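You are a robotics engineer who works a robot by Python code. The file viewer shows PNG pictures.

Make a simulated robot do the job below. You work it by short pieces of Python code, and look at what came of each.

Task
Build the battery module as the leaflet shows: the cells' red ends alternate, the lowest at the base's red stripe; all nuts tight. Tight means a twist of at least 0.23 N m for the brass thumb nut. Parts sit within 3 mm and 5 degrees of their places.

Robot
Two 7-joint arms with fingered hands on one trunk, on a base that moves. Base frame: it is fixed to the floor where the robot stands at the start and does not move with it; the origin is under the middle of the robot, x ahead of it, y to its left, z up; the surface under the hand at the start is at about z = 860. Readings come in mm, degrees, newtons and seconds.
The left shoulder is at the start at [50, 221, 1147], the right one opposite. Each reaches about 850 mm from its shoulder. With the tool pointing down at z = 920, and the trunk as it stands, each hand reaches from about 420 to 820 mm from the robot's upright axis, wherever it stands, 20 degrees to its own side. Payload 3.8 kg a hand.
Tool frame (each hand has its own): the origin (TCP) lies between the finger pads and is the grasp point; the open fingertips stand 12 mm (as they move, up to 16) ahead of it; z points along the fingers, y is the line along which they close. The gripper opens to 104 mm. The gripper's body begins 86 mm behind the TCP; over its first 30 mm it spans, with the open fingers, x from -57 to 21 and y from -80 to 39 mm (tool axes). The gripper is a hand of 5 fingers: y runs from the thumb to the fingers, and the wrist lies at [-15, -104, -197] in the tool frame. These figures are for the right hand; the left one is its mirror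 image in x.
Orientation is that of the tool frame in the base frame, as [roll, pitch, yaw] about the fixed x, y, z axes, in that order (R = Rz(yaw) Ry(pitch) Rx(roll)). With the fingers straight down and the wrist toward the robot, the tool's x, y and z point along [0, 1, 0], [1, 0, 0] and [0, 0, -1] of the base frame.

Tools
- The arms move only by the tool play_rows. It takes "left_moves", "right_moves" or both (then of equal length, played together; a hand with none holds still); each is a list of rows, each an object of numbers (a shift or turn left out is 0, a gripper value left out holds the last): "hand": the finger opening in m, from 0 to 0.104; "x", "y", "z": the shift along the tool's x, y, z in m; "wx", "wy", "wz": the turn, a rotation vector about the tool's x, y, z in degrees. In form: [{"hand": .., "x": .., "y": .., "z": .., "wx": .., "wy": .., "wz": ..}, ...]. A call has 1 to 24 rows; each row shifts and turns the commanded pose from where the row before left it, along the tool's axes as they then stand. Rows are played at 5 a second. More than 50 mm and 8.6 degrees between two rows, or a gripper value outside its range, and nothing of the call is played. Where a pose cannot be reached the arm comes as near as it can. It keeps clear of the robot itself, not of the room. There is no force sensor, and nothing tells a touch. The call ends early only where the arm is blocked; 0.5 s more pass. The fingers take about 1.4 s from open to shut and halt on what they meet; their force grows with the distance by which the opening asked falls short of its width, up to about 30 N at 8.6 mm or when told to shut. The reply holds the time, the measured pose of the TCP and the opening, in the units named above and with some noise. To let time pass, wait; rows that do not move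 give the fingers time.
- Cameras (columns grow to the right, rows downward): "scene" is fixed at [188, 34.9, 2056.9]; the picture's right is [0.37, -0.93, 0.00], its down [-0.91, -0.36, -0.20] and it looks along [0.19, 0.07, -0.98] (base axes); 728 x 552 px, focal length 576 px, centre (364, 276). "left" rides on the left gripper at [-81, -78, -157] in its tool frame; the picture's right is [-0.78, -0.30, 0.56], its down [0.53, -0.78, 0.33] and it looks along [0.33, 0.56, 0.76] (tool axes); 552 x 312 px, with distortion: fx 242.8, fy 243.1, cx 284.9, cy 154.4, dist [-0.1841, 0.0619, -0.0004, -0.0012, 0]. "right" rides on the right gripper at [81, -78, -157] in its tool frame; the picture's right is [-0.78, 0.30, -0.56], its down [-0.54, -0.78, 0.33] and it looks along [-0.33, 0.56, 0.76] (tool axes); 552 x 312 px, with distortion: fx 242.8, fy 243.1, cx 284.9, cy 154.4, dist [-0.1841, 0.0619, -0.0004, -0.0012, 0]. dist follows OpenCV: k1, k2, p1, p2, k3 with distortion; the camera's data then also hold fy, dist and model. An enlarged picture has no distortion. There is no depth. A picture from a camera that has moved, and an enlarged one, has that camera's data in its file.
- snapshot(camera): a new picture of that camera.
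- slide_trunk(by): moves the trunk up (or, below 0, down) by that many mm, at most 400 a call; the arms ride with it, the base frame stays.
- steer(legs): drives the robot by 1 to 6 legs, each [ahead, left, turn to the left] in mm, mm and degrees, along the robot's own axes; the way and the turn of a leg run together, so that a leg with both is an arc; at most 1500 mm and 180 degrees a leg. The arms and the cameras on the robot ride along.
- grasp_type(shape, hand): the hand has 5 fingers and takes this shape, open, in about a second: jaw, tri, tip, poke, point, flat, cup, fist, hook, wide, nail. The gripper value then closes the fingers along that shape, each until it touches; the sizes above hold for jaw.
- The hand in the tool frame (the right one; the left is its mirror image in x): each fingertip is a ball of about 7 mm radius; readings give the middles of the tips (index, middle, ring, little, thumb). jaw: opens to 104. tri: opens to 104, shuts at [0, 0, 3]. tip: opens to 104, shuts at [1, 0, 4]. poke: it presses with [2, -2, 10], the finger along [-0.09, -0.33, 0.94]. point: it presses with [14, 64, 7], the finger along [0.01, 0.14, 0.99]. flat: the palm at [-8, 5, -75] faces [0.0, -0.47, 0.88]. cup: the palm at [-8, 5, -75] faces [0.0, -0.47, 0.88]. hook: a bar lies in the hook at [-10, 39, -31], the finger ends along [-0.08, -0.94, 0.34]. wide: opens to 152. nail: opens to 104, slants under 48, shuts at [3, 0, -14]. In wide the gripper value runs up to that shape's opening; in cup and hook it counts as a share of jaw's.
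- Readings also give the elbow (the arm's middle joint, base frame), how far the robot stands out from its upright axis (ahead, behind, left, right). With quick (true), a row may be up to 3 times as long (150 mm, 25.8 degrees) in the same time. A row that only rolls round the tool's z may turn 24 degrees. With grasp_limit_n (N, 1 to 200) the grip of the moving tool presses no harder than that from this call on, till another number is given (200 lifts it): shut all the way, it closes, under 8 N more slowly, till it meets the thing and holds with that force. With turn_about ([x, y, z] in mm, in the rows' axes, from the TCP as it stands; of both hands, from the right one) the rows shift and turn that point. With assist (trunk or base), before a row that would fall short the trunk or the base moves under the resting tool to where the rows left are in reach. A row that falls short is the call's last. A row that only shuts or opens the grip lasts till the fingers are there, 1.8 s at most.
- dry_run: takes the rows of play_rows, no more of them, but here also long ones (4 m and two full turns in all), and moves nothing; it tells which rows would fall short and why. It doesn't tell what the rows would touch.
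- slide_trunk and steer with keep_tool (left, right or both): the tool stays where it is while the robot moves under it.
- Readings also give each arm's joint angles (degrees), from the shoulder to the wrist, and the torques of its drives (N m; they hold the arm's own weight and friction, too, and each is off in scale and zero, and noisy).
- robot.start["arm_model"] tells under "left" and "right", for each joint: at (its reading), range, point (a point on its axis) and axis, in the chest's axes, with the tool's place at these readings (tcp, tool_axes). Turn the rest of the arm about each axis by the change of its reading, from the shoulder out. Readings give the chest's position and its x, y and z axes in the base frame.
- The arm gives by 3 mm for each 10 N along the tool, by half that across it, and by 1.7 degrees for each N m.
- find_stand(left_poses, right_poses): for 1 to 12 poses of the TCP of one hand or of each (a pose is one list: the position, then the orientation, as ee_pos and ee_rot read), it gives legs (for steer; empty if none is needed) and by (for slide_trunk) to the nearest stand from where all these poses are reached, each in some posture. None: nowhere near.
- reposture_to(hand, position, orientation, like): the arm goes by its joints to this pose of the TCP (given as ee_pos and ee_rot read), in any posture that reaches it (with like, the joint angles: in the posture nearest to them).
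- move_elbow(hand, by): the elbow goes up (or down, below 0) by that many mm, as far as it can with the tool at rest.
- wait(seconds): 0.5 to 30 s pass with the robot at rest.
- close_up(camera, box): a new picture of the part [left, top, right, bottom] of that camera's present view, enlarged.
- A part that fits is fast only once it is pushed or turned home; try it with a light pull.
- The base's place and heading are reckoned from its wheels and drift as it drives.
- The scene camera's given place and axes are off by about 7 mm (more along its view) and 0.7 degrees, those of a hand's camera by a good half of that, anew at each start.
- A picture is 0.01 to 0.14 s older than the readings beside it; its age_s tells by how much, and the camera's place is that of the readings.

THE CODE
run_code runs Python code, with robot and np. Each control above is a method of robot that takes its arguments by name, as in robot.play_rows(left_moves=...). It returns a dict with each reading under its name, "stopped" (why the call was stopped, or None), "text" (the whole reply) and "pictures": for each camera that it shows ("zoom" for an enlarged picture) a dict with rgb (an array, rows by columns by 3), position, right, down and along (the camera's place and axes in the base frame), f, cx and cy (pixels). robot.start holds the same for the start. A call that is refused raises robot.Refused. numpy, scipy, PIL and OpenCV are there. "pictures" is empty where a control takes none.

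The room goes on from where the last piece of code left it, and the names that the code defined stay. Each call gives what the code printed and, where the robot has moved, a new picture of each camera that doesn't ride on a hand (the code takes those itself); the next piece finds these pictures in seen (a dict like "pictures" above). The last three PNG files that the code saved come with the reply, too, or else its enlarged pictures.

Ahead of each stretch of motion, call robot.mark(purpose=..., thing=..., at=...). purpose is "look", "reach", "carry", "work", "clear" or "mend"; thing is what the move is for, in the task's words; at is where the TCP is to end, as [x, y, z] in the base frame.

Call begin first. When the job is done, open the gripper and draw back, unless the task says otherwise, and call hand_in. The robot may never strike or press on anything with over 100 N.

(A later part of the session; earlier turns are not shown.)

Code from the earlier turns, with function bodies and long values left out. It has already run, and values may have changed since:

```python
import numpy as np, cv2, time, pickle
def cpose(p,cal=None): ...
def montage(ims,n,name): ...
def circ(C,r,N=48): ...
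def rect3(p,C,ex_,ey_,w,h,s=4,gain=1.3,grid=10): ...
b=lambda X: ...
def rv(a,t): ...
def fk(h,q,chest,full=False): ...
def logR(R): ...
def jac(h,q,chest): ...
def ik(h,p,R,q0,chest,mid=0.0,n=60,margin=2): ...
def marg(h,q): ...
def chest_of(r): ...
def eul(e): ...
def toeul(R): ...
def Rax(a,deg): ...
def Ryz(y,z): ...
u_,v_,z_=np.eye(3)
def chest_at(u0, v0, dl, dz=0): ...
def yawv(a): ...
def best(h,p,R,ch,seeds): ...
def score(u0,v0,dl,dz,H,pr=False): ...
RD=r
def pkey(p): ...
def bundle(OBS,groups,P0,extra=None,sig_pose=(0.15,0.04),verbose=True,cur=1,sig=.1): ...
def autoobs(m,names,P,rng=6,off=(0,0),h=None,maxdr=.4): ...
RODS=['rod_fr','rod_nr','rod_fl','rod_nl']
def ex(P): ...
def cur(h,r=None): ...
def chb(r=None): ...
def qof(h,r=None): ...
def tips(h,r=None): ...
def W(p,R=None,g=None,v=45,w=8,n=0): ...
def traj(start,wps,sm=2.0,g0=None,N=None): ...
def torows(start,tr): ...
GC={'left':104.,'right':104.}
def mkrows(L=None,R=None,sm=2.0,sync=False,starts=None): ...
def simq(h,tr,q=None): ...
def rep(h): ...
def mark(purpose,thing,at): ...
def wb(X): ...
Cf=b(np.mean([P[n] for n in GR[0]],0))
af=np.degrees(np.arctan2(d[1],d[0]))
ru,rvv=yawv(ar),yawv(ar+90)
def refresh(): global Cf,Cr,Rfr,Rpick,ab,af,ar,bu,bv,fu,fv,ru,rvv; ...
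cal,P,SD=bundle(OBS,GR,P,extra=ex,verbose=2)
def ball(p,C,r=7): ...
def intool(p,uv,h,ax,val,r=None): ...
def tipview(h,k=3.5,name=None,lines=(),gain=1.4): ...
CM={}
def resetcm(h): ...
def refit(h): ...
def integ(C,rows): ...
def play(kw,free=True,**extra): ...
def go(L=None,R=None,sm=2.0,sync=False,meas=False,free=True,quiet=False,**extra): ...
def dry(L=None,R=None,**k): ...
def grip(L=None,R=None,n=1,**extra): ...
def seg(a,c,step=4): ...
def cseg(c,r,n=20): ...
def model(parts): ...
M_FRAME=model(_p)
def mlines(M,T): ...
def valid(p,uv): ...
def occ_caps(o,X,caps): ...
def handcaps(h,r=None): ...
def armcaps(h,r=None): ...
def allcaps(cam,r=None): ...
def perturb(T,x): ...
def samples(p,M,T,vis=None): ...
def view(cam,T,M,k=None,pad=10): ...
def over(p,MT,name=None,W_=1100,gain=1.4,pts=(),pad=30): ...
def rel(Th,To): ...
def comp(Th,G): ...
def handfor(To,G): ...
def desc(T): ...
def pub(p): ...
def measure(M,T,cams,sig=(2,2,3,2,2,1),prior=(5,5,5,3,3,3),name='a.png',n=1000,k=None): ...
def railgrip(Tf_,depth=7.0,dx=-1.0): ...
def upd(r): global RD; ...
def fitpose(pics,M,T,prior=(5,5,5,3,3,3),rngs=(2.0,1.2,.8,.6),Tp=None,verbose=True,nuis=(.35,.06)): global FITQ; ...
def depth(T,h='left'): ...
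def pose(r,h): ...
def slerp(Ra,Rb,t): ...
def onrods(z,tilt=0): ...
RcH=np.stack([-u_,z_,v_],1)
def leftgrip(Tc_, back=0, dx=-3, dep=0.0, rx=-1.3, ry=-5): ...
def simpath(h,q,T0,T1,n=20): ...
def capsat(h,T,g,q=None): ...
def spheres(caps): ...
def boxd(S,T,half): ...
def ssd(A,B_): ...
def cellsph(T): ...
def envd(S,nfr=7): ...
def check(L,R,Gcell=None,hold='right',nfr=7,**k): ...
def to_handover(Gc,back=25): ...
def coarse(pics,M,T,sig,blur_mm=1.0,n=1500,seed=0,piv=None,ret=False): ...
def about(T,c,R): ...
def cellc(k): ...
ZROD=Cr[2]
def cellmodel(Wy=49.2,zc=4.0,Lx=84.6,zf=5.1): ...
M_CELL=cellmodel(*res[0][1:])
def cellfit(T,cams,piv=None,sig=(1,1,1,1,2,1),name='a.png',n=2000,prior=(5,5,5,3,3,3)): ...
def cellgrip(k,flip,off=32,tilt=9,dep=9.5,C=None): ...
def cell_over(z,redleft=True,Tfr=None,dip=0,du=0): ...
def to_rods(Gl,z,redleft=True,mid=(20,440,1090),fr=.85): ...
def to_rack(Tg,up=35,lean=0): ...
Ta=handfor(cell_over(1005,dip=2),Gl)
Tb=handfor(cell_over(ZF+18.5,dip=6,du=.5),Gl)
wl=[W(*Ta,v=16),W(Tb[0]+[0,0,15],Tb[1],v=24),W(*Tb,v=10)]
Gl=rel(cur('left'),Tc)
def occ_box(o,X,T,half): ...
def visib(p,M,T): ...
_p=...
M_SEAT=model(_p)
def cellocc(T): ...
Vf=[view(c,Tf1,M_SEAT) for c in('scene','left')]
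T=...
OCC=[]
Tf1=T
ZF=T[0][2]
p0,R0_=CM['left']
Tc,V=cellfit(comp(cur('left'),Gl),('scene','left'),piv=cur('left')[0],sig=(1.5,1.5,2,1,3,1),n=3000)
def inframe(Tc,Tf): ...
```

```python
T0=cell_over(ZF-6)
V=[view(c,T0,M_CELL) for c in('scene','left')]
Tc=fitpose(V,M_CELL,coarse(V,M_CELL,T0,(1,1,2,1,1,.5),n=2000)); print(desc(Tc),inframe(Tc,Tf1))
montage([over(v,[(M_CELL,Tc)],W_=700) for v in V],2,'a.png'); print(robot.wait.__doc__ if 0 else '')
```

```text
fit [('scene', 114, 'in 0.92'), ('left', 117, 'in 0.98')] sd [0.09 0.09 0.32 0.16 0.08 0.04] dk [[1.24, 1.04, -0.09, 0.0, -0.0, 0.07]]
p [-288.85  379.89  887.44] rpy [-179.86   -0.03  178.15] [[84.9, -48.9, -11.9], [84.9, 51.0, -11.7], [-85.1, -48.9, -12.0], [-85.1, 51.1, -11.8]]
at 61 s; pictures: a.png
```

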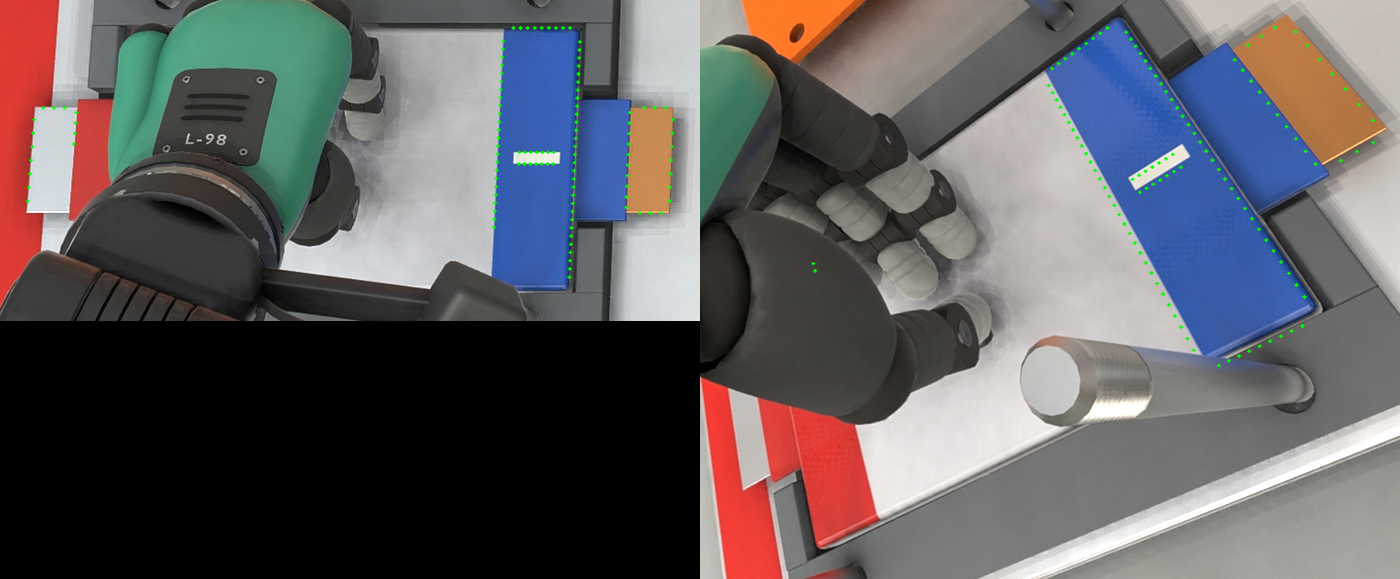

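```python
TFS=[Tf1]; TCS=[Tc]
ZT=Cf[2]-98; print('table',ZT)
def stackframe(n,T0=None,cams=('scene',),sig=(1.5,1.5,.01,.01,.01,1)):
    T0=T0 or (np.r_[Cf[:2],ZT+14*n],Rax(z_,af+90))
    V=[view(c,T0,M_FRAME) for c in cams]; T=coarse(V,M_HOLES,T0,sig,n=800); T=fitpose(V,M_HOLES,T,prior=(5,5,.2,.02,.02,3),rngs=(1,.6)); T=fitpose(V,M_FRAME,T,prior=(.3,.3,.2,.02,.02,.2),rngs=(.5,)); print(desc(T)); return T,V
M_HOLES=model([cseg((70*t,62*s,0),5) for s in(1,-1) for t in(1,-1)])
Tf,Vs=stackframe(6)
def rackcell(k,redfar,cams=('scene','right')):
    x=rvv if redfar else -rvv; T0=(cellc(k),np.stack([x,z_,np.cross(x,z_)],1))
    V=[view(c,T0,M_CELL) for c in cams]; T=fitpose(V,M_CELL,T0,prior=(2,2,1,.3,2,1),rngs=(1.5,1,.6)); print(desc(T),'off',(T[0]-T0[0]).round(2),'top',(T[0]+T[1][:,1]*50-T0[0]-[0,0,50]).round(2)); return T,V
Tk,Vk=rackcell(6,False)
montage([over(Vs[0],[(M_FRAME,Tf)],W_=700)]+[over(v,[(M_CELL,Tk)],W_=700) for v in Vk],3,'a.png')
```

```text
table 862.294291972351
fit [('scene', 55, 'in 1.00')] sd [0.04 0.06 0.19 0.02 0.02 0.03] dk []
fit [('scene', 291, 'in 0.91')] sd [0.02 0.04 0.17 0.02 0.02 0.02] dk []
p [ 27.57 393.5  946.07] rpy [ 0.01 -0.02 77.97]
fit [('scene', 108, 'in 0.82'), ('right', 126, 'in 0.87')] sd [0.22 0.09 0.42 0.09 0.09 0.06] dk [[0.42, 1.89, 0.65, -0.01, 0.01, 0.06]]
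p [529.36 400.18 918.32] rpy [ 89.87  -0.14 -90.64] off [-1.21 -0.24  0.8 ] top [-1.1  -0.12  0.8 ]
at 61 s; pictures: none, as the robot has not moved
```

View /workdir/runs/start0/a.png

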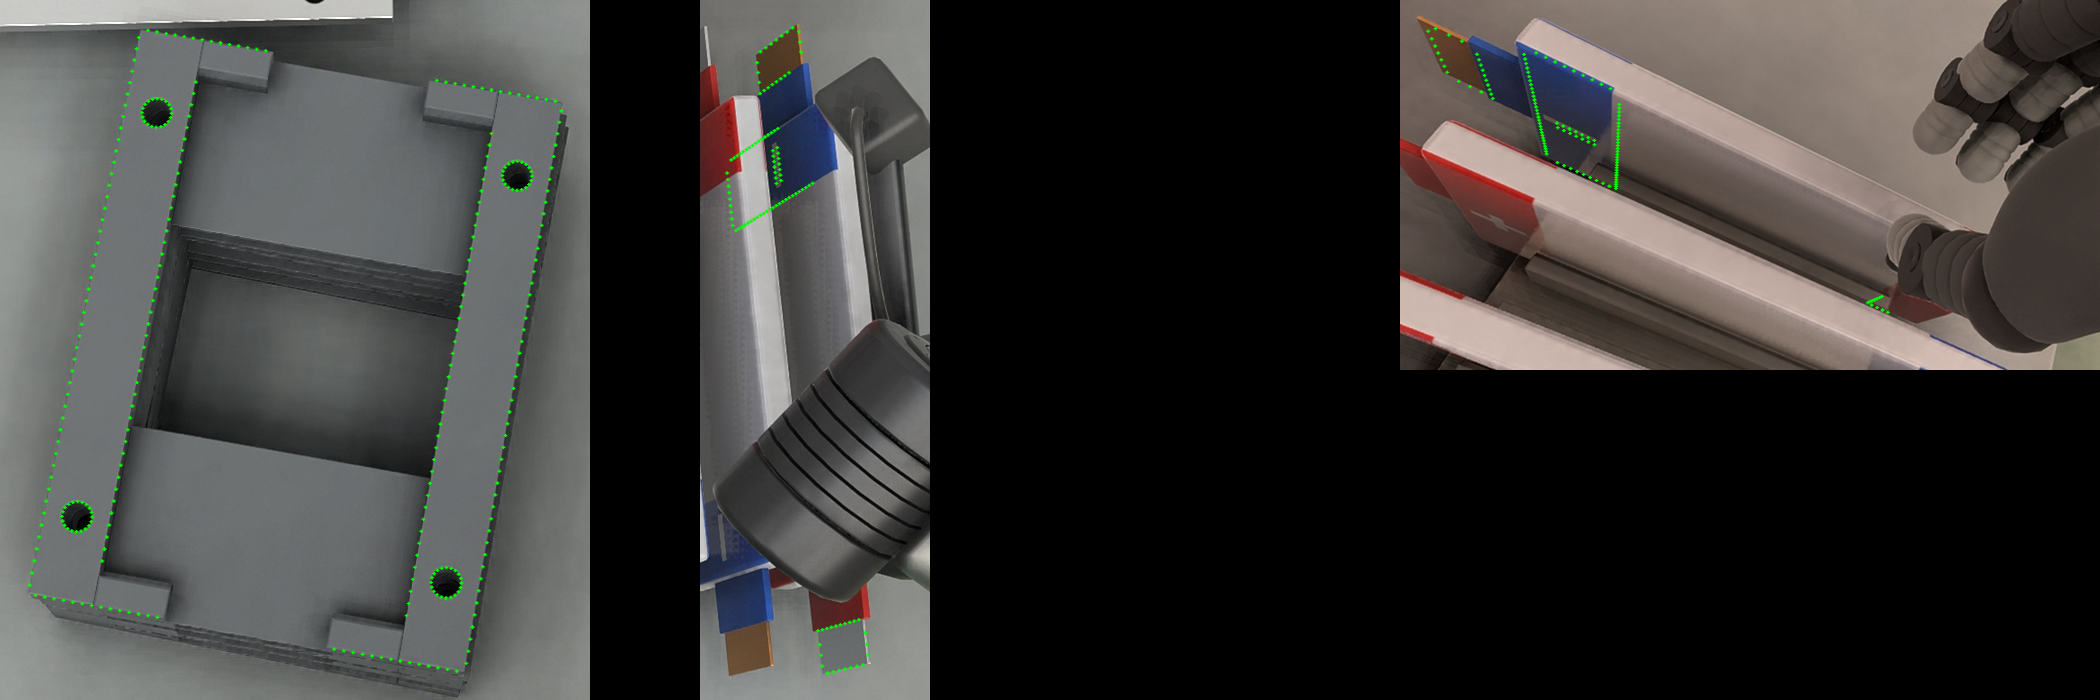

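```python
RGX,RGY=3.5,-4
def to_frame(Tf,first=None,dep=8.2,dx=-9):
    pg,Rg=railgrip(Tf,depth=dep,dx=dx); p0,R0_=CM['left']
    up=np.array([p0[0]+3,p0[1]+3,1040]); R1_=Ryz(R0_[:,1],-z_)
    w=(first or [])+[W(up,slerp(R0_,R1_,.6),v=36,w=4),W(up+[60,25,12],slerp(R1_,Rg,.1),v=45,w=8.3),W(pg+[-8,0,45],slerp(R1_,Rg,.97),40,v=46,w=8.3),W(pg+[0,0,20],Rg,v=20),W(pg,v=11)]
    return w
wl=to_frame(Tf); wl[0]['g']=40; GC['left']=20
check(wl,None,None,nfr=6); dry(wl)
```

```text
left rows 21 [ 47.  30. -46.  89.  82. -89. -58.] marg 24.0 minj6 35.0 step 12.0 e 0.0
right rows 21 [  63.   67.  -70.  116.   44. -109.  136.] marg 6.0 minj6 109.0 step 0.0 e 0.0
{'l_rods': (23, 1), 'l_stack': (-15, 20), 'l_table': (43, 0), 'r_rack': (15, 0)}
rows 21 ['every row is in reach']
at 61 s; pictures: scene
```

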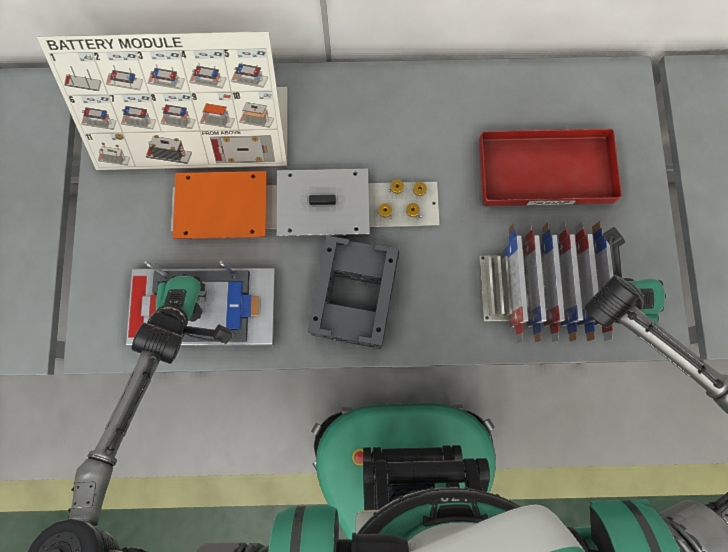

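```python
mark('reach','second frame',wl[-1]['p']); r=go(wl,grasp_limit_n=20); print(depth(Tf))
```

```text
left rows 21 t 65.7 at [ 85.6 371.2 941.6] err [-0.94 -0.71  0.43] [0.16 0.12 0.  ] m-c [-0.8 -0.6  0.4] g 37.7 q [47, 30, -47, 89, 82, -89, -58]
[[-15.1, -88.2, -10.0], [0.3, -87.7, -11.5], [17.9, -89.5, -8.6], [33.2, -91.8, 2.8], [-9.3, -32.3, -5.2]]
at 66 s; pictures: scene
```

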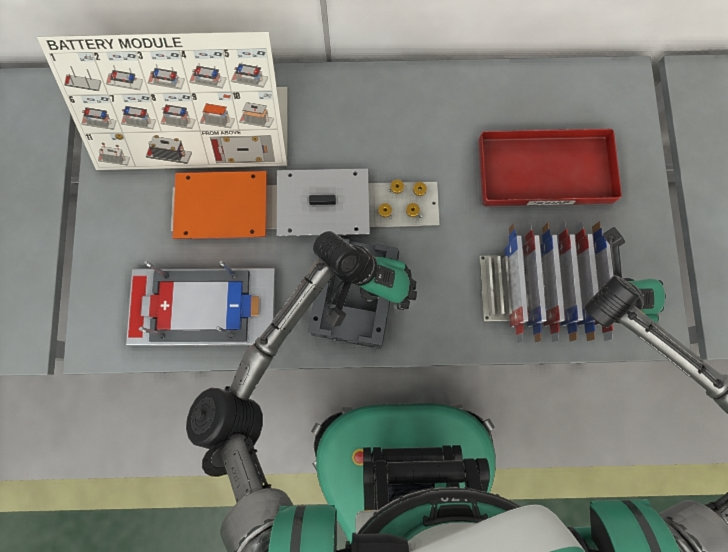

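```python
r=grip(0)
def framefit(T,piv=None,sig=(2,2,1,2,1,3),name='a.png',n=3000,cams=('scene','left'),prior=(5,5,5,3,3,3),M=None):
    M=M or M_FRAME
    V=[view(c,T,M) for c in cams]
    for s in range(3):
        T1=coarse(V,M,T,np.array(sig)*(1+.5*s),n=n,piv=piv,seed=s); T1=fitpose(V,M,T1,prior)
        if min(FITQ)>.8: break
    print(desc(T1))
    if name: montage([over(v,[(M,T1)],W_=700) for v in V],2,name)
    return T1,V
Tf,V=framefit(Tf,piv=cur('left')[0]); Gf=rel(cur('left'),Tf); print('G',Gf[0],toeul(Gf[1]),depth(Tf))
```

```text
left t 67.2 g 14.7 tips [[-6.1, 14.9, 4.0], [11.5, 13.4, 2.0], [27.9, 13.5, 0.9], [43.2, 12.0, -12.2], [0.0, -16.6, 2.8]] at [ 86.  371.3 941.7]
fit [('scene', 124, 'in 0.94'), ('left', 84, 'in 0.98')] sd [0.04 0.06 0.42 0.14 0.25 0.03] dk [[-0.31, -0.84, 0.11, 0.01, 0.01, -0.06]]
p [ 26.12 391.42 946.38] rpy [ 0.28  0.02 80.22]
G [  7.09 -62.9   -1.16] [176.53   3.64  -2.3 ] [[-16.6, -76.8, -8.8], [1.1, -76.1, -7.9], [17.6, -76.8, -7.8], [33.7, -76.7, 4.3], [-9.2, -45.7, -6.2]]
at 67 s; pictures: scene, a.png
```

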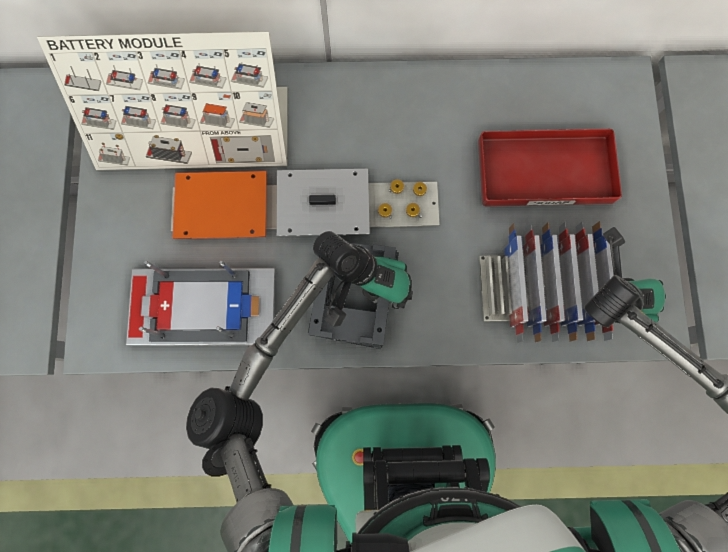

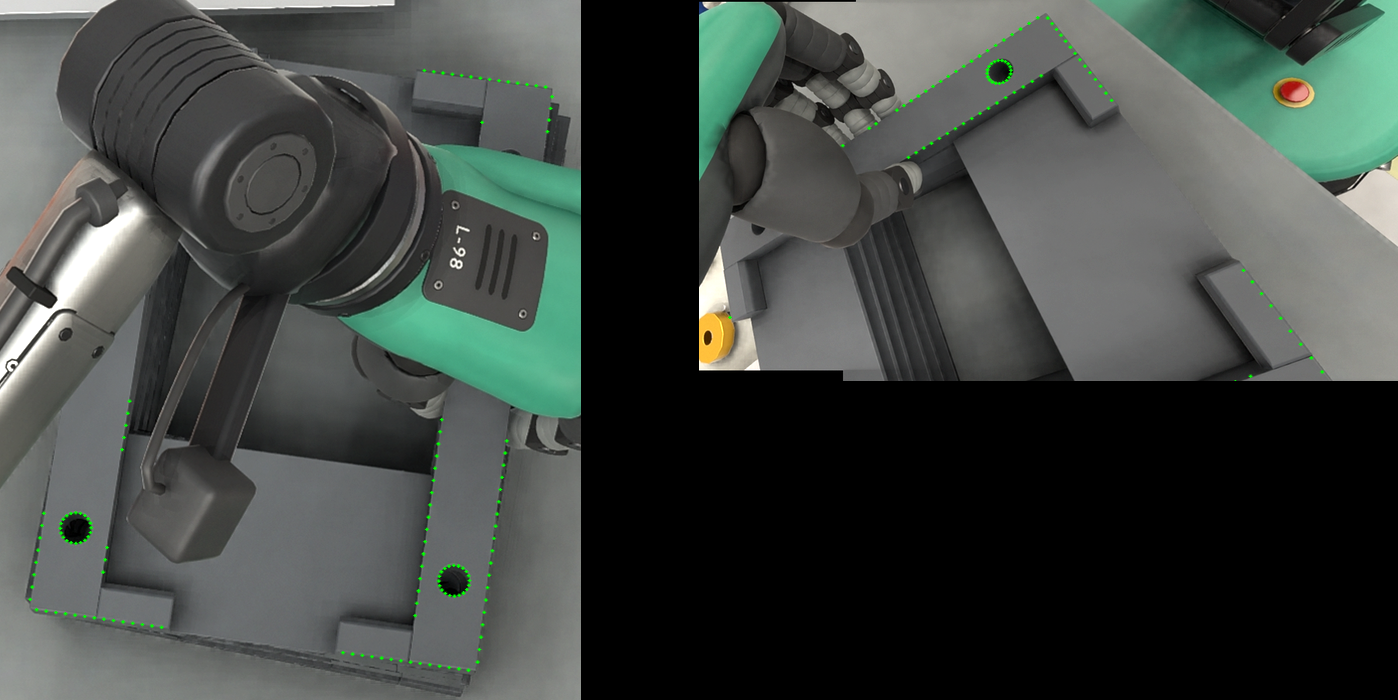

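```python
def droop(Gf,a=3.2):
    R=Rax([1,0,0],-a); G=(R@Gf[0],R@Gf[1])
    if G[0][2]<Gf[0][2]: R=R.T; G=(R@Gf[0],R@Gf[1])
    return G
def frame_carry(Gf,gap=11):
    Th=handfor(onrods(ZROD+14+gap),droop(Gf)); p0,R0_=CM['left']; pu=p0+[-25,8,0]; pu[2]=max(1030,p0[2]+60)
    return [W(p0+[0,0,7],v=6),W(p0+[0,0,30],v=20),W(pu,slerp(R0_,Th[1],.15),v=36,w=7.5),W(Th[0]+[25,0,30],slerp(R0_,Th[1],.96),v=36,w=8),W(*Th,v=16,w=4)]
def cell_down(k,flip,C=None,**kw):
    Tg=cellgrip(k,flip,C=C,**kw); return [W(Tg[0]+[0,0,20],Tg[1],17,v=10),W(Tg[0],v=6)]
Ck=cellc(6)+[-.9,-1,0.3]
wl=frame_carry(Gf); wr=cell_down(6,True,Ck,tilt=10)
check(wl,wr,None,nfr=5); dry(wl,wr)
mark('carry','second frame',wl[-1]['p']); r=go(wl,wr)
Tf,V=framefit(comp(cur('left'),droop(Gf)),piv=cur('left')[0],sig=(1.5,1.5,1.5,2,2,2)); Gf=rel(cur('left'),Tf); print('G',Gf[0],toeul(Gf[1]),depth(Tf)); print(desc(onrods(ZROD+25)))
print('R',depth(Tk,'right')); tipview('right',name='b.png');
```

```text
left rows 19 [ 34.  68. -21.  89.  72. -72.   4.] marg 24.0 minj6 72.0 step 7.0 e 0.0
right rows 19 [  60.   66.  -72.  114.   42. -106.  138.] marg 6.0 minj6 106.0 step 1.0 e 0.0
{'l_rods': (32, 13), 'l_stack': (-3, 0), 'r_rack': (-20, 6)}
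rows 19 ['every row is in reach']
left rows 19 t 71.5 at [-278.2  443.6 1031.7] err [0.09 0.53 0.64] [-0.05  0.06  0.25] m-c [0.1 0.5 0.5] g 13.4 q [34, 68, -20, 89, 72, -72, 4]
right rows 19 t 71.5 at [530.4 366.6 960.6] err [ 0.05 -0.25 -0.63] [-0.05 -0.17  0.11] m-c [ 0.  -0.2 -0.5] g 17.1 q [60, 66, -72, 114, 41, -106, 138]
fit [('scene', 187, 'in 0.98'), ('left', 87, 'in 0.94')] sd [0.09 0.05 0.27 0.12 0.1  0.03] dk [[0.11, 0.92, 0.21, -0.01, 0.0, 0.04]]
p [-290.43  380.35 1035.77] rpy [  0.1    1.21 178.31]
G [  8.17 -63.96   2.76] [173.41   2.3   -1.97] [[-16.0, -76.8, -9.9], [0.7, -77.0, -8.2], [16.6, -77.8, -6.9], [33.0, -77.1, 5.5], [-8.8, -46.2, -5.7]]
p [-289.68  380.94 1035.41] rpy [  0.     0.   178.45]
R [[27.3, 39.0, -16.6], [43.8, 36.3, -17.6], [60.3, 37.1, -17.3], [77.1, 46.5, -19.6], [32.7, 39.4, 15.6]]
at 71 s; pictures: scene, a.png, b.png
```

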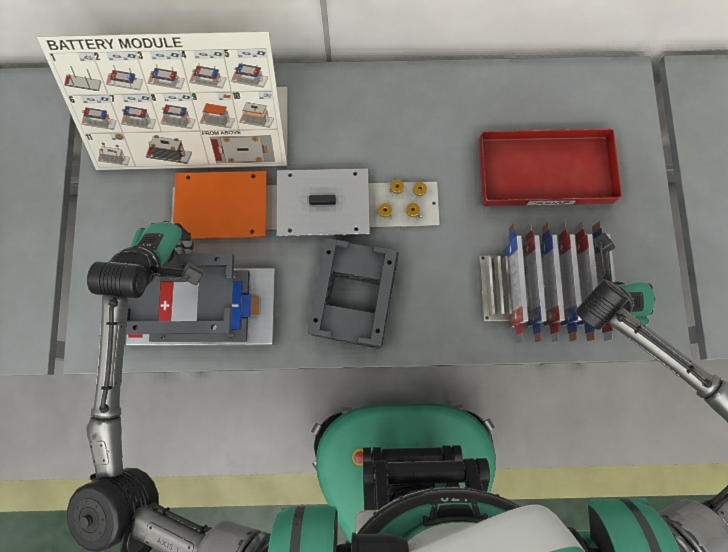

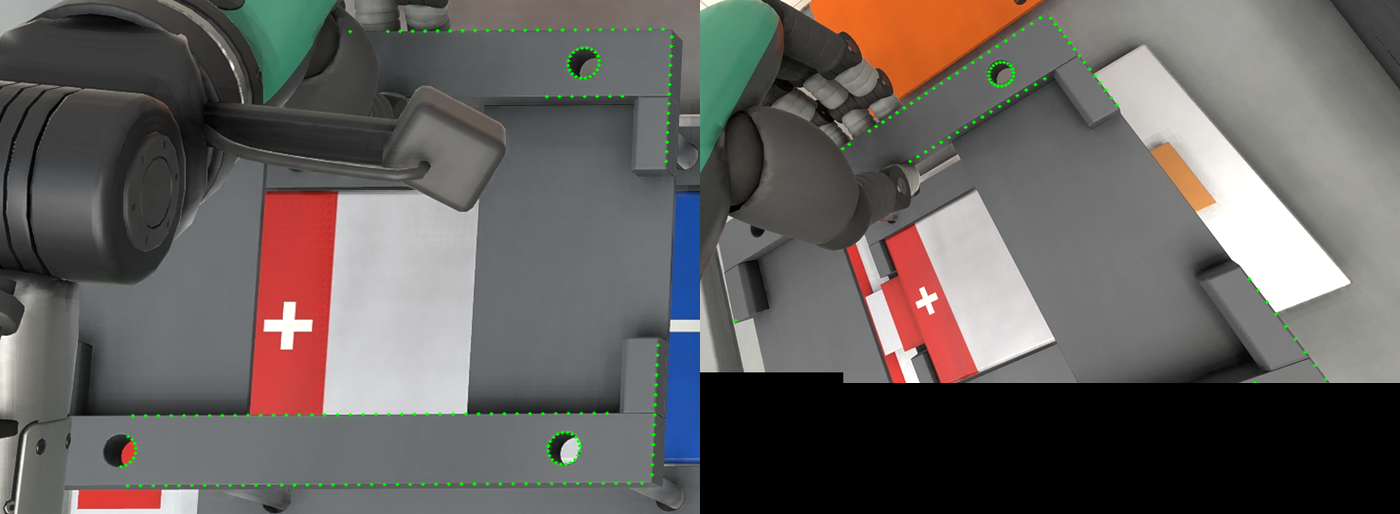

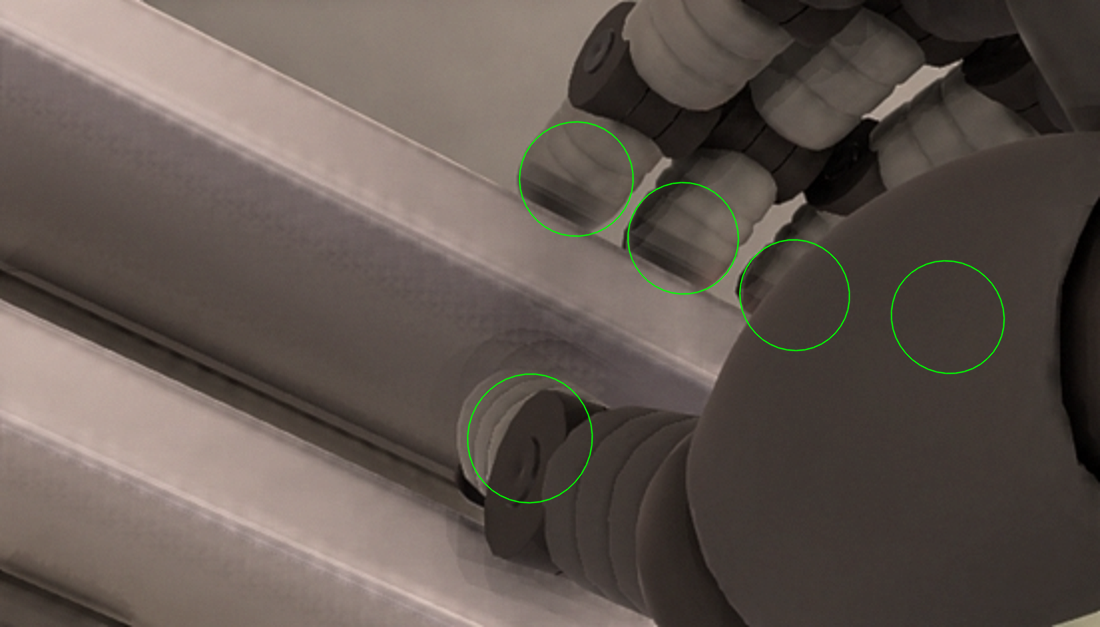

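```python
def frame_insert(Gf,bias=(.4,.2,0)):
    bias=np.array(bias); a=handfor(onrods(ZROD+18.5),Gf); c=handfor(onrods(ZROD+3),Gf)
    return [W(a[0]+bias,a[1],v=4,w=1),W(c[0]+bias,c[1],v=5)]
mark('carry','second frame',handfor(onrods(TFS[-1][0][2]+14),Gf)[0])
r=go(frame_insert(Gf),[W(g=0),W(n=6)],meas='left',free=False); print(RD['right_fingertips'],RD['right_gripper_width'])
Tf,V=framefit(comp(cur('left'),Gf),piv=cur('left')[0],sig=(1,1,1.5,1.5,1.5,1)); Gf=rel(cur('left'),Tf); print('G',Gf[0],toeul(Gf[1]),depth(Tf))
```

```text
Traceback (most recent call last):
  File "code71", line 6, in <module>
    r=go(frame_insert(Gf),[W(g=0),W(n=6)],meas='left',free=False); print(RD['right_fingertips'],RD['right_gripper_width'])
                           ~^^^^^
TypeError: W() missing 1 required positional argument: 'p'
at 71 s; pictures: none, as the robot has not moved
```

```python
r=go(frame_insert(Gf),[W(None,g=0,n=1),W(None,n=5)],meas='left',free=False); print(RD['right_fingertips'],RD['right_gripper_width'])
Tf,V=framefit(comp(cur('left'),Gf),piv=cur('left')[0],sig=(1,1,1.5,1.5,1.5,1)); Gf=rel(cur('left'),Tf); print('G',Gf[0],toeul(Gf[1]),depth(Tf))
```

```text
left rows 8 t 73.2 at [-276.5  444.1 1009. ] err [ 0.82 -0.38 -0.27] [-0.16 -0.19 -0.2 ] m-c [0.9 0.1 0.2] g 13.0 q [32, 67, -21, 89, 70, -69, 5]
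right rows 8 t 73.2 at [530.5 365.8 959.6] err [ 0.11 -1.09 -1.53] [-0.19 -0.13 -0.09] m-c [ 0.1 -1.1 -1.5] g 3.5 q [60, 66, -72, 114, 41, -106, 138]
[[8.3, 8.3, 4.1], [-10.9, 9.1, 3.2], [-28.4, 9.7, 0.2], [-41.4, 7.7, -12.0], [1.0, -11.4, 2.6]] 3.5
fit [('scene', 174, 'in 0.97'), ('left', 85, 'in 0.96')] sd [0.12 0.08 0.41 0.16 0.13 0.03] dk [[1.74, -0.04, -0.17, -0.02, 0.0, 0.01]]
p [-289.5   381.09 1013.93] rpy [  0.36   0.5  177.89]
G [  8.96 -63.82   2.05] [173.62   2.03  -1.58] [[-16.8, -76.6, -10.1], [0.4, -76.8, -8.5], [16.3, -77.5, -7.2], [32.7, -76.6, 5.3], [-9.3, -46.1, -6.3]]
at 73 s; pictures: scene, a.png
```

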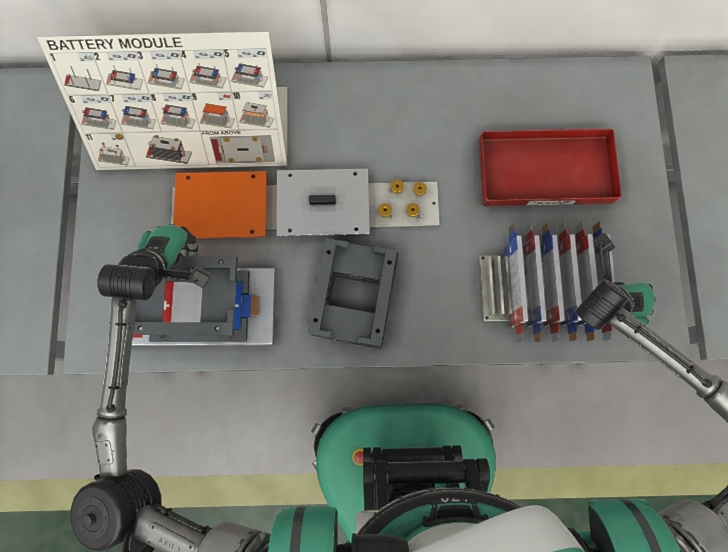

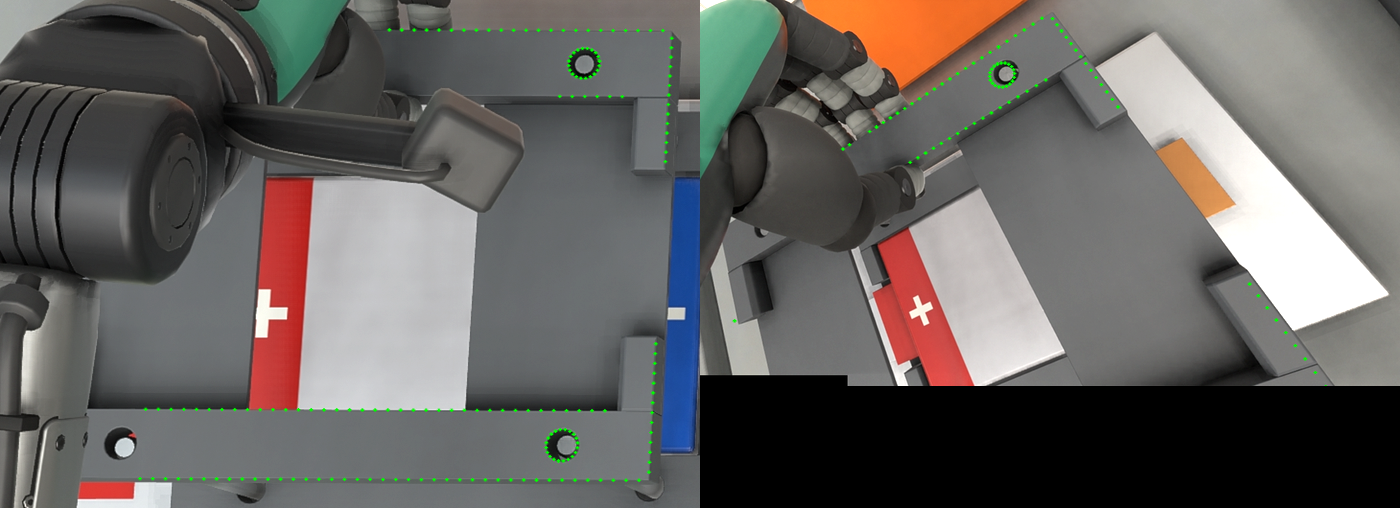

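```python
def frame_seat(Gf,zs,gap=1.5,tilt=0):
    Th=handfor(onrods(zs+gap,tilt),Gf); p=Th[0]; up=p.copy(); up[2]=1036; up[0]+=2
    return [W(p+[0,0,12],Th[1],v=17,w=1),W(p,v=6),W(None,n=1.5),W(None,g=12,n=.01),W(None,g=38,n=1.5),W(None,n=1.5),W(p+[1,0,14],v=12),W(up,v=34)]
def cell_lift(dz=112,wait=0):
    p0,R0_=CM['right']; return ([W(None,n=wait)] if wait else [])+[W(p0+[0,0,5],v=4),W(p0+[0,0,40],v=12),W(p0+[0,0,dz],v=18)]
wl=frame_seat(Gf,TFS[-1][0][2]+14); wr=cell_lift(112,6)
kw,_=mkrows(wl,wr,starts={'left':cur('left'),'right':CM['right']}); print([(round(x['z']*1000,1),x.get('hand')) for x in kw['left_moves']])
check(wl,wr,None,nfr=5); dry(wl,wr);
```

```text
[(4.3, 0.0), (12.1, 0.0), (16.4, 0.0), (16.4, 0.0), (16.4, 0.0), (15.8, 0.0), (11.4, 0.0), (6.5, 0.0), (3.2, 0.0), (0.6, 0.0), (0.0, 0.02595), (0.0, 0.038), (-1.7, 0.038), (-8.8, 0.038), (-22.3, 0.038), (-31.5, 0.038), (-32.8, 0.038), (-24.2, 0.038), (-8.6, 0.038)]
left rows 19 [ 35.  68. -21.  90.  70. -72.   6.] marg 43.0 minj6 57.0 step 4.0 e 0.0
right rows 19 [  86.   69.  -82.  118.   55. -113.  134.] marg 2.0 minj6 105.0 step 8.0 e 0.0
{'l_rods': (14, 12), 'l_table': (28, 11), 'r_rack': (-20, 0)}
rows 19 ['every row is in reach']
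at 73 s; pictures: scene
```

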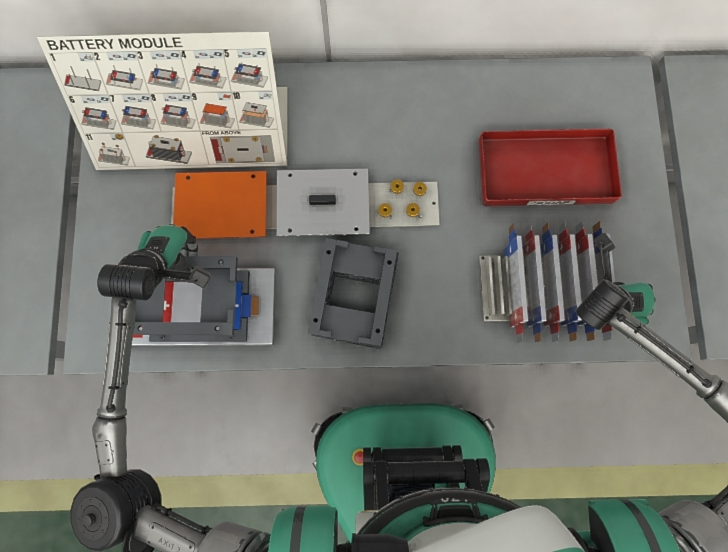

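```python
def cell_lift(dz=112,wait=0,fwd=0,lean=0,yaw=0):
    p0,R0_=CM['right']; return ([W(None,n=wait)] if wait else [])+[W(p0+[0,0,5],v=4),W(p0+[0,0,42],v=12),W(p0+[0,fwd,dz],Rax(z_,yaw)@Rax(u_,lean)@R0_,v=18)]
for fwd,lean in[(0,0),(40,0),(80,0),(0,6),(40,6),(60,8)]:
    kw,trs=mkrows(None,cell_lift(118,0,fwd,lean),starts=CM); Q,E=simq('right',trs['right'][1]); print(fwd,lean,len(Q),Q[-1].round(0),Q[:,5].min().round(0))
```

```text
0 0 11 [  88.   69.  -85.  118.   57. -113.  134.] -113.0
40 0 12 [  84.   63.  -79.  108.   53. -113.  130.] -113.0
80 0 13 [  79.   56.  -72.   98.   47. -113.  124.] -113.0
0 6 11 [  73.   71.  -69.  122.   49. -113.  136.] -113.0
40 6 12 [  71.   65.  -66.  113.   45. -113.  131.] -113.0
60 8 12 [  71.   62.  -65.  110.   43. -111.  131.] -111.0
at 73 s; pictures: none, as the robot has not moved
```

```python
Gc0=rel(cur('right'),Tk)
wr=cell_lift(118,6,60,8); dry(wl,wr)
mark('carry','second frame',wl[1]['p']); r=go(wl,wr,meas='left'); print(RD['right_fingertips'],RD['right_gripper_width'])
def seatfit(z,T0=None,cams=('scene','left')):
    T0=T0 or onrods(z); V=[view(c,T0,M_SEAT) for c in cams]
    T=coarse(V,M_SEAT,T0,(.7,.7,.01,.01,.01,.4),n=600,blur_mm=.6); T=fitpose(V,M_SEAT,T,prior=(3,3,.4,.02,.02,2),rngs=(.8,.6,.5)); print('seat',desc(T)); return T,V
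Tf1,Vs=seatfit(TFS[-1][0][2]+14)
Tc,V=cellfit(comp(cur('right'),Gc0),('scene','right'),piv=cur('right')[0],sig=(1.5,1.5,1.5,4,2,4),n=4000); print('R',depth(Tc,'right'))
montage([over(v,[(M_SEAT,Tf1)],W_=700) for v in Vs],2,'b.png')
```

```text
rows 19 ['every row is in reach']
left rows 19 t 77.5 at [-275.8  443.9 1035.9] err [-0.53 -0.2  -0.13] [ 0.06  0.17 -0.16] m-c [ 0.2 -0.1  0.1] g 36.8 q [35, 69, -21, 91, 71, -72, 6]
right rows 19 t 77.5 at [ 531.2  427.2 1079.4] err [0.78 0.29 0.2 ] [-0.15 -0.02 -0.26] m-c [0.6 0.3 0.1] g 3.8 q [73, 63, -68, 110, 44, -111, 131]
[[5.6, 9.8, 4.0], [-9.6, 9.0, 3.4], [-27.3, 7.1, -0.6], [-42.0, 6.2, -12.2], [1.2, -9.8, 3.5]] 3.8
fit [('scene', 217, 'in 0.95'), ('left', 207, 'in 0.88')] sd [0.06 0.05 0.23 0.02 0.02 0.02] dk [[0.4, -0.75, 0.35, -0.03, 0.01, -0.05]]
seat p [-289.21  381.88  907.94] rpy [ -0.     0.01 178.42]
fit [('scene', 44, 'in 0.91'), ('right', 115, 'in 1.00')] sd [0.49 0.25 0.67 0.11 0.12 0.1 ] dk [[0.12, 1.61, 0.52, 0.02, -0.02, -0.01]]
p [ 533.51  462.52 1036.54] rpy [ 86.13   0.05 -98.99]
R [[27.4, 41.5, -9.2], [42.0, 37.5, -10.8], [60.2, 35.9, -11.6], [77.6, 42.6, -12.7], [34.5, 39.4, 9.5]]
at 77 s; pictures: scene, a.png, b.png
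```

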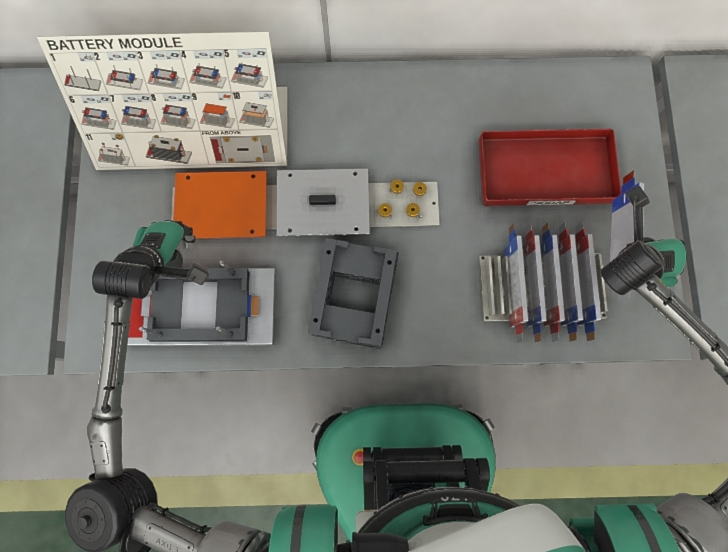

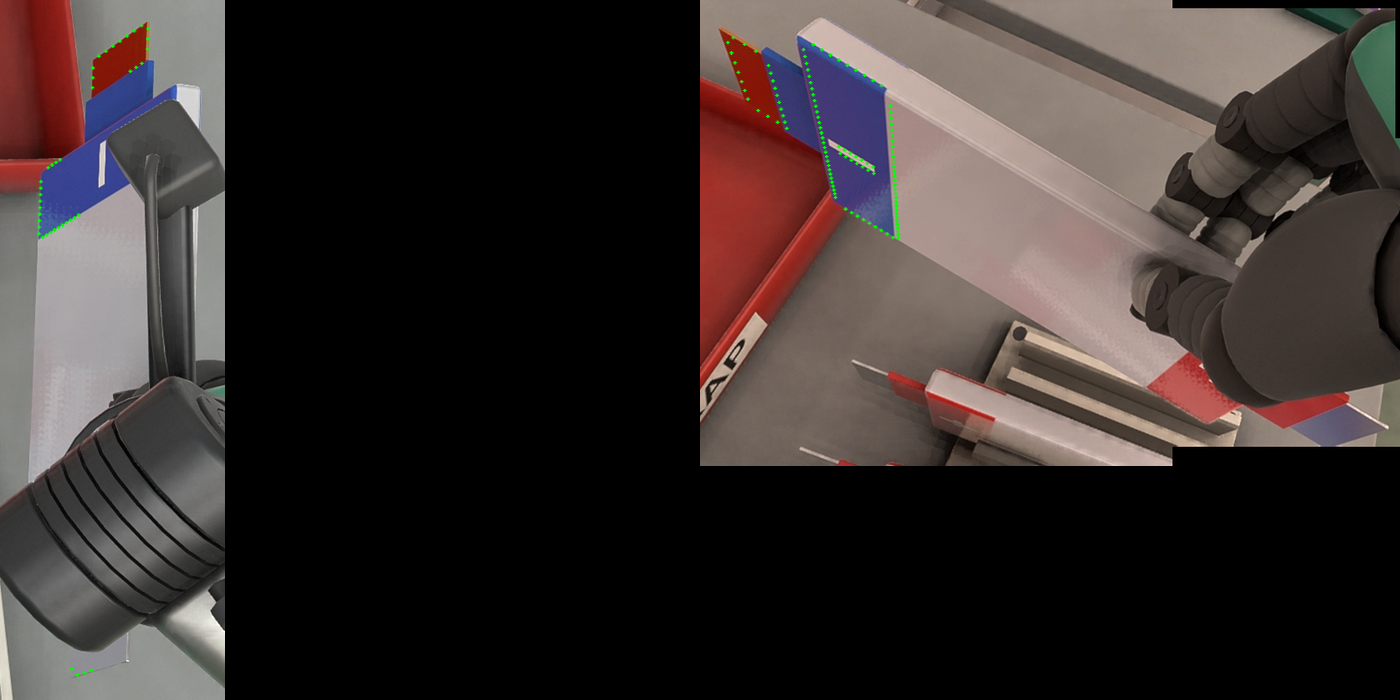

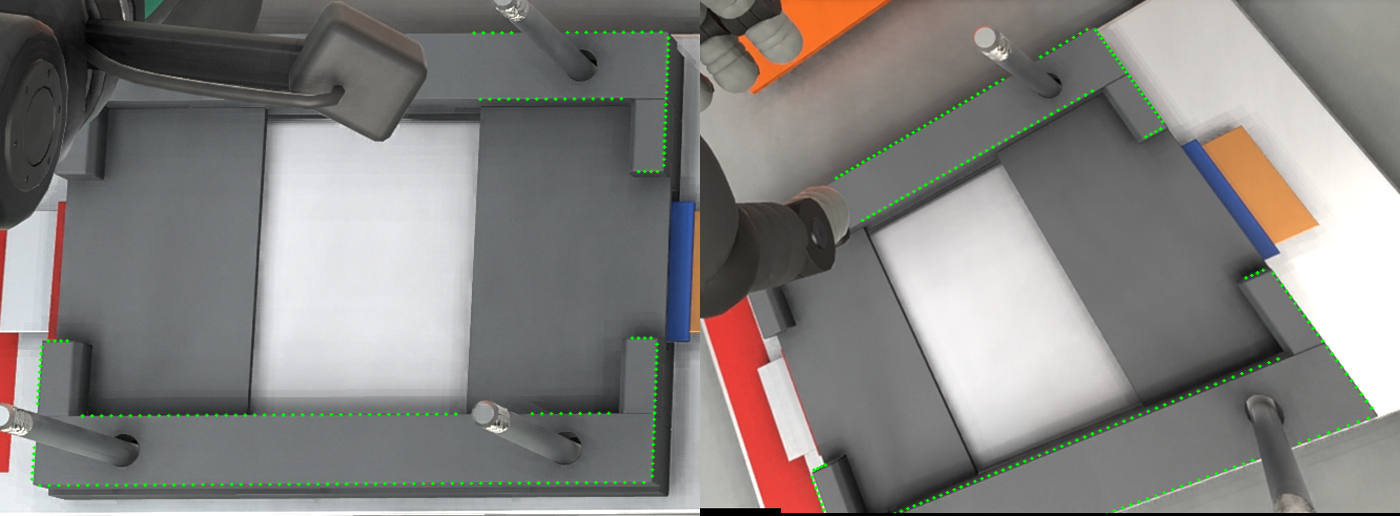

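```python
TFS.append(Tf1); Gc=rel(cur('right'),Tc)
def handover_pose(Gc,tilt=7,H=(152,485,1115)):
    R=Rax(v_,-tilt)@RcH
    if Gc[1][0,0]<0: R=R@np.diag([-1,1,-1])
    return np.array(H,float),R
LG=dict(dx=1,dep=5.8,rx=-2.7,ry=-5)
def showdepth(LG):
    Tl=leftgrip((np.zeros(3),RcH),**LG); print((((Tl[0]+np.array([[-6,54,3.8],[11,54,4],[28,54,.2],[43,48,-13],[0,-56,2.2]])@Tl[1].T))@RcH)[:,2]+5)
showdepth(LG); showdepth(dict(dx=1,dep=3.5,rx=-0.8,ry=-5))
def to_handover(Gc,back=22,flip=False):
    TcH=handover_pose(Gc); Tr=handfor(TcH,Gc); Tl=leftgrip(TcH,back,**LG); pr0,Rr0=CM['right']; pl0,Rl0=CM['left']
    wl=[W([15,440,1085],slerp(Rl0,Tl[1],.15),90,v=42,w=7.5),W(Tl[0]-[25,15,0],slerp(Rl0,Tl[1],.85),116,v=32,w=7.5),W(*Tl,v=20,w=7)]
    wr=[W([.5*(pr0[0]+Tr[0][0])+30,530,1125],slerp(Rr0,Tr[1],.7),v=30,w=7),W(Tr[0]+[30,25,0],Tr[1],v=28,w=7),W(*Tr,v=15)]
    return wl,wr
wl,wr=to_handover(Gc); check(wl,wr,Gc,nfr=5,sync=True); dry(wl,wr,sync=True);
```

```text
[ 6.52  8.19  5.89 -5.65 10.63]
[ 6.01  7.69  5.39 -6.37  6.47]
left rows 21 [ 31.  22. -64.  96. -99. -68. 118.] marg 13.0 minj6 60.0 step 13.0 e 0.0
right rows 21 [ 87.  31. -69.  96.  60. -77.  57.] marg 5.0 minj6 75.0 step 7.0 e 0.0
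{'hands': (14, 20), 'l_rods': (30, 1), 'l_stack': (43, 20), 'cell_other': (9, 20), 'c_rack': (20, 0)}
rows 21 ['every row is in reach']
at 77 s; pictures: scene
```

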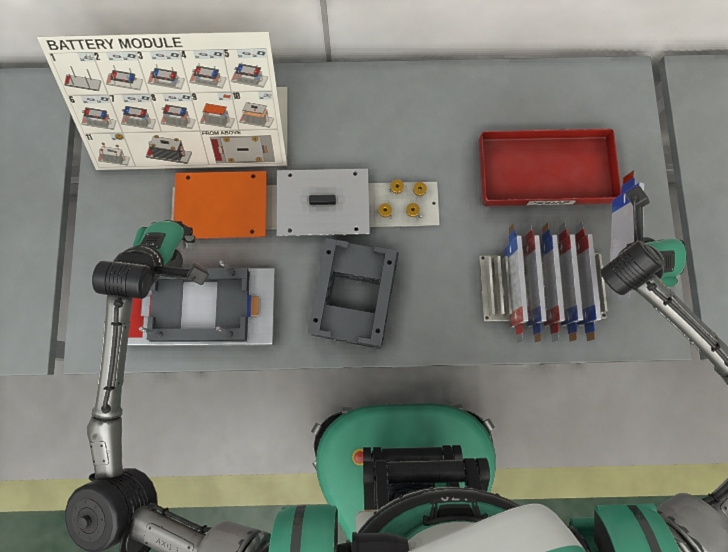

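```python
wl,wr=to_handover(Gc,26)
mark('carry','second cell',wr[-1]['p']); r=go(wl,wr,sync=True); print(RD['right_fingertips'])
def cellfit(T,cams,piv=None,sig=(1,1,1,1,2,1),name='a.png',n=2500,prior=(5,5,5,3,3,3)):
    V=[view(c,T,M_CELL) for c in cams]; best=None
    for s in range(3):
        T1=coarse(V,M_CELL,T,np.array(sig)*(1+.5*s),n=n,piv=piv,seed=s); T1=fitpose(V,M_CELL,T1,prior); q=np.mean(FITQ)
        if best is None or q>best[0]: best=(q,T1)
        if min(FITQ)>.8 and q>.88: break
    T1=best[1]; print(desc(T1))
    if name: montage([over(v,[(M_CELL,T1)],W_=600) for v in V],3,name)
    return T1,V
Tc,V=cellfit(comp(cur('right'),Gc),('scene','right','left'),piv=cur('right')[0],sig=(1.5,1.5,1.5,2,3,3),n=3000); print('R',depth(Tc,'right'))
```

```text
left rows 21 t 82.0 at [ 152.   458.1 1115.4] err [-0.97 -1.68  0.28] [0.12 0.28 0.07] m-c [-0.9 -1.4  0.3] g 115.9 q [30, 23, -65, 97, -99, -69, 118]
right rows 21 t 82.0 at [ 181.2  486.7 1160.8] err [-0.59  1.41 -1.17] [0.31 0.01 0.02] m-c [-0.4  1.1 -0.9] g 3.3 q [86, 31, -69, 96, 59, -77, 57]
[[5.5, 11.4, 4.2], [-11.4, 8.6, 2.6], [-27.3, 7.1, -0.6], [-42.0, 6.2, -12.2], [1.0, -9.5, 2.3]]
fit [('scene', 115, 'in 0.92'), ('right', 76, 'in 0.97'), ('left', 125, 'in 0.93')] sd [0.04 0.16 0.31 0.07 0.05 0.1 ] dk [[-0.08, -0.5, -0.4, 0.03, -0.04, -0.01], [-0.57, 0.74, 0.61, -0.03, 0.04, 0.04]]
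p [ 151.07  485.82 1113.01] rpy [89.58 -8.29  1.35]
R [[28.8, 41.6, -10.6], [45.5, 37.5, -10.1], [61.7, 35.4, -10.6], [79.3, 41.7, -11.3], [36.1, 40.3, 9.6]]
at 82 s; pictures: scene, a.png
```

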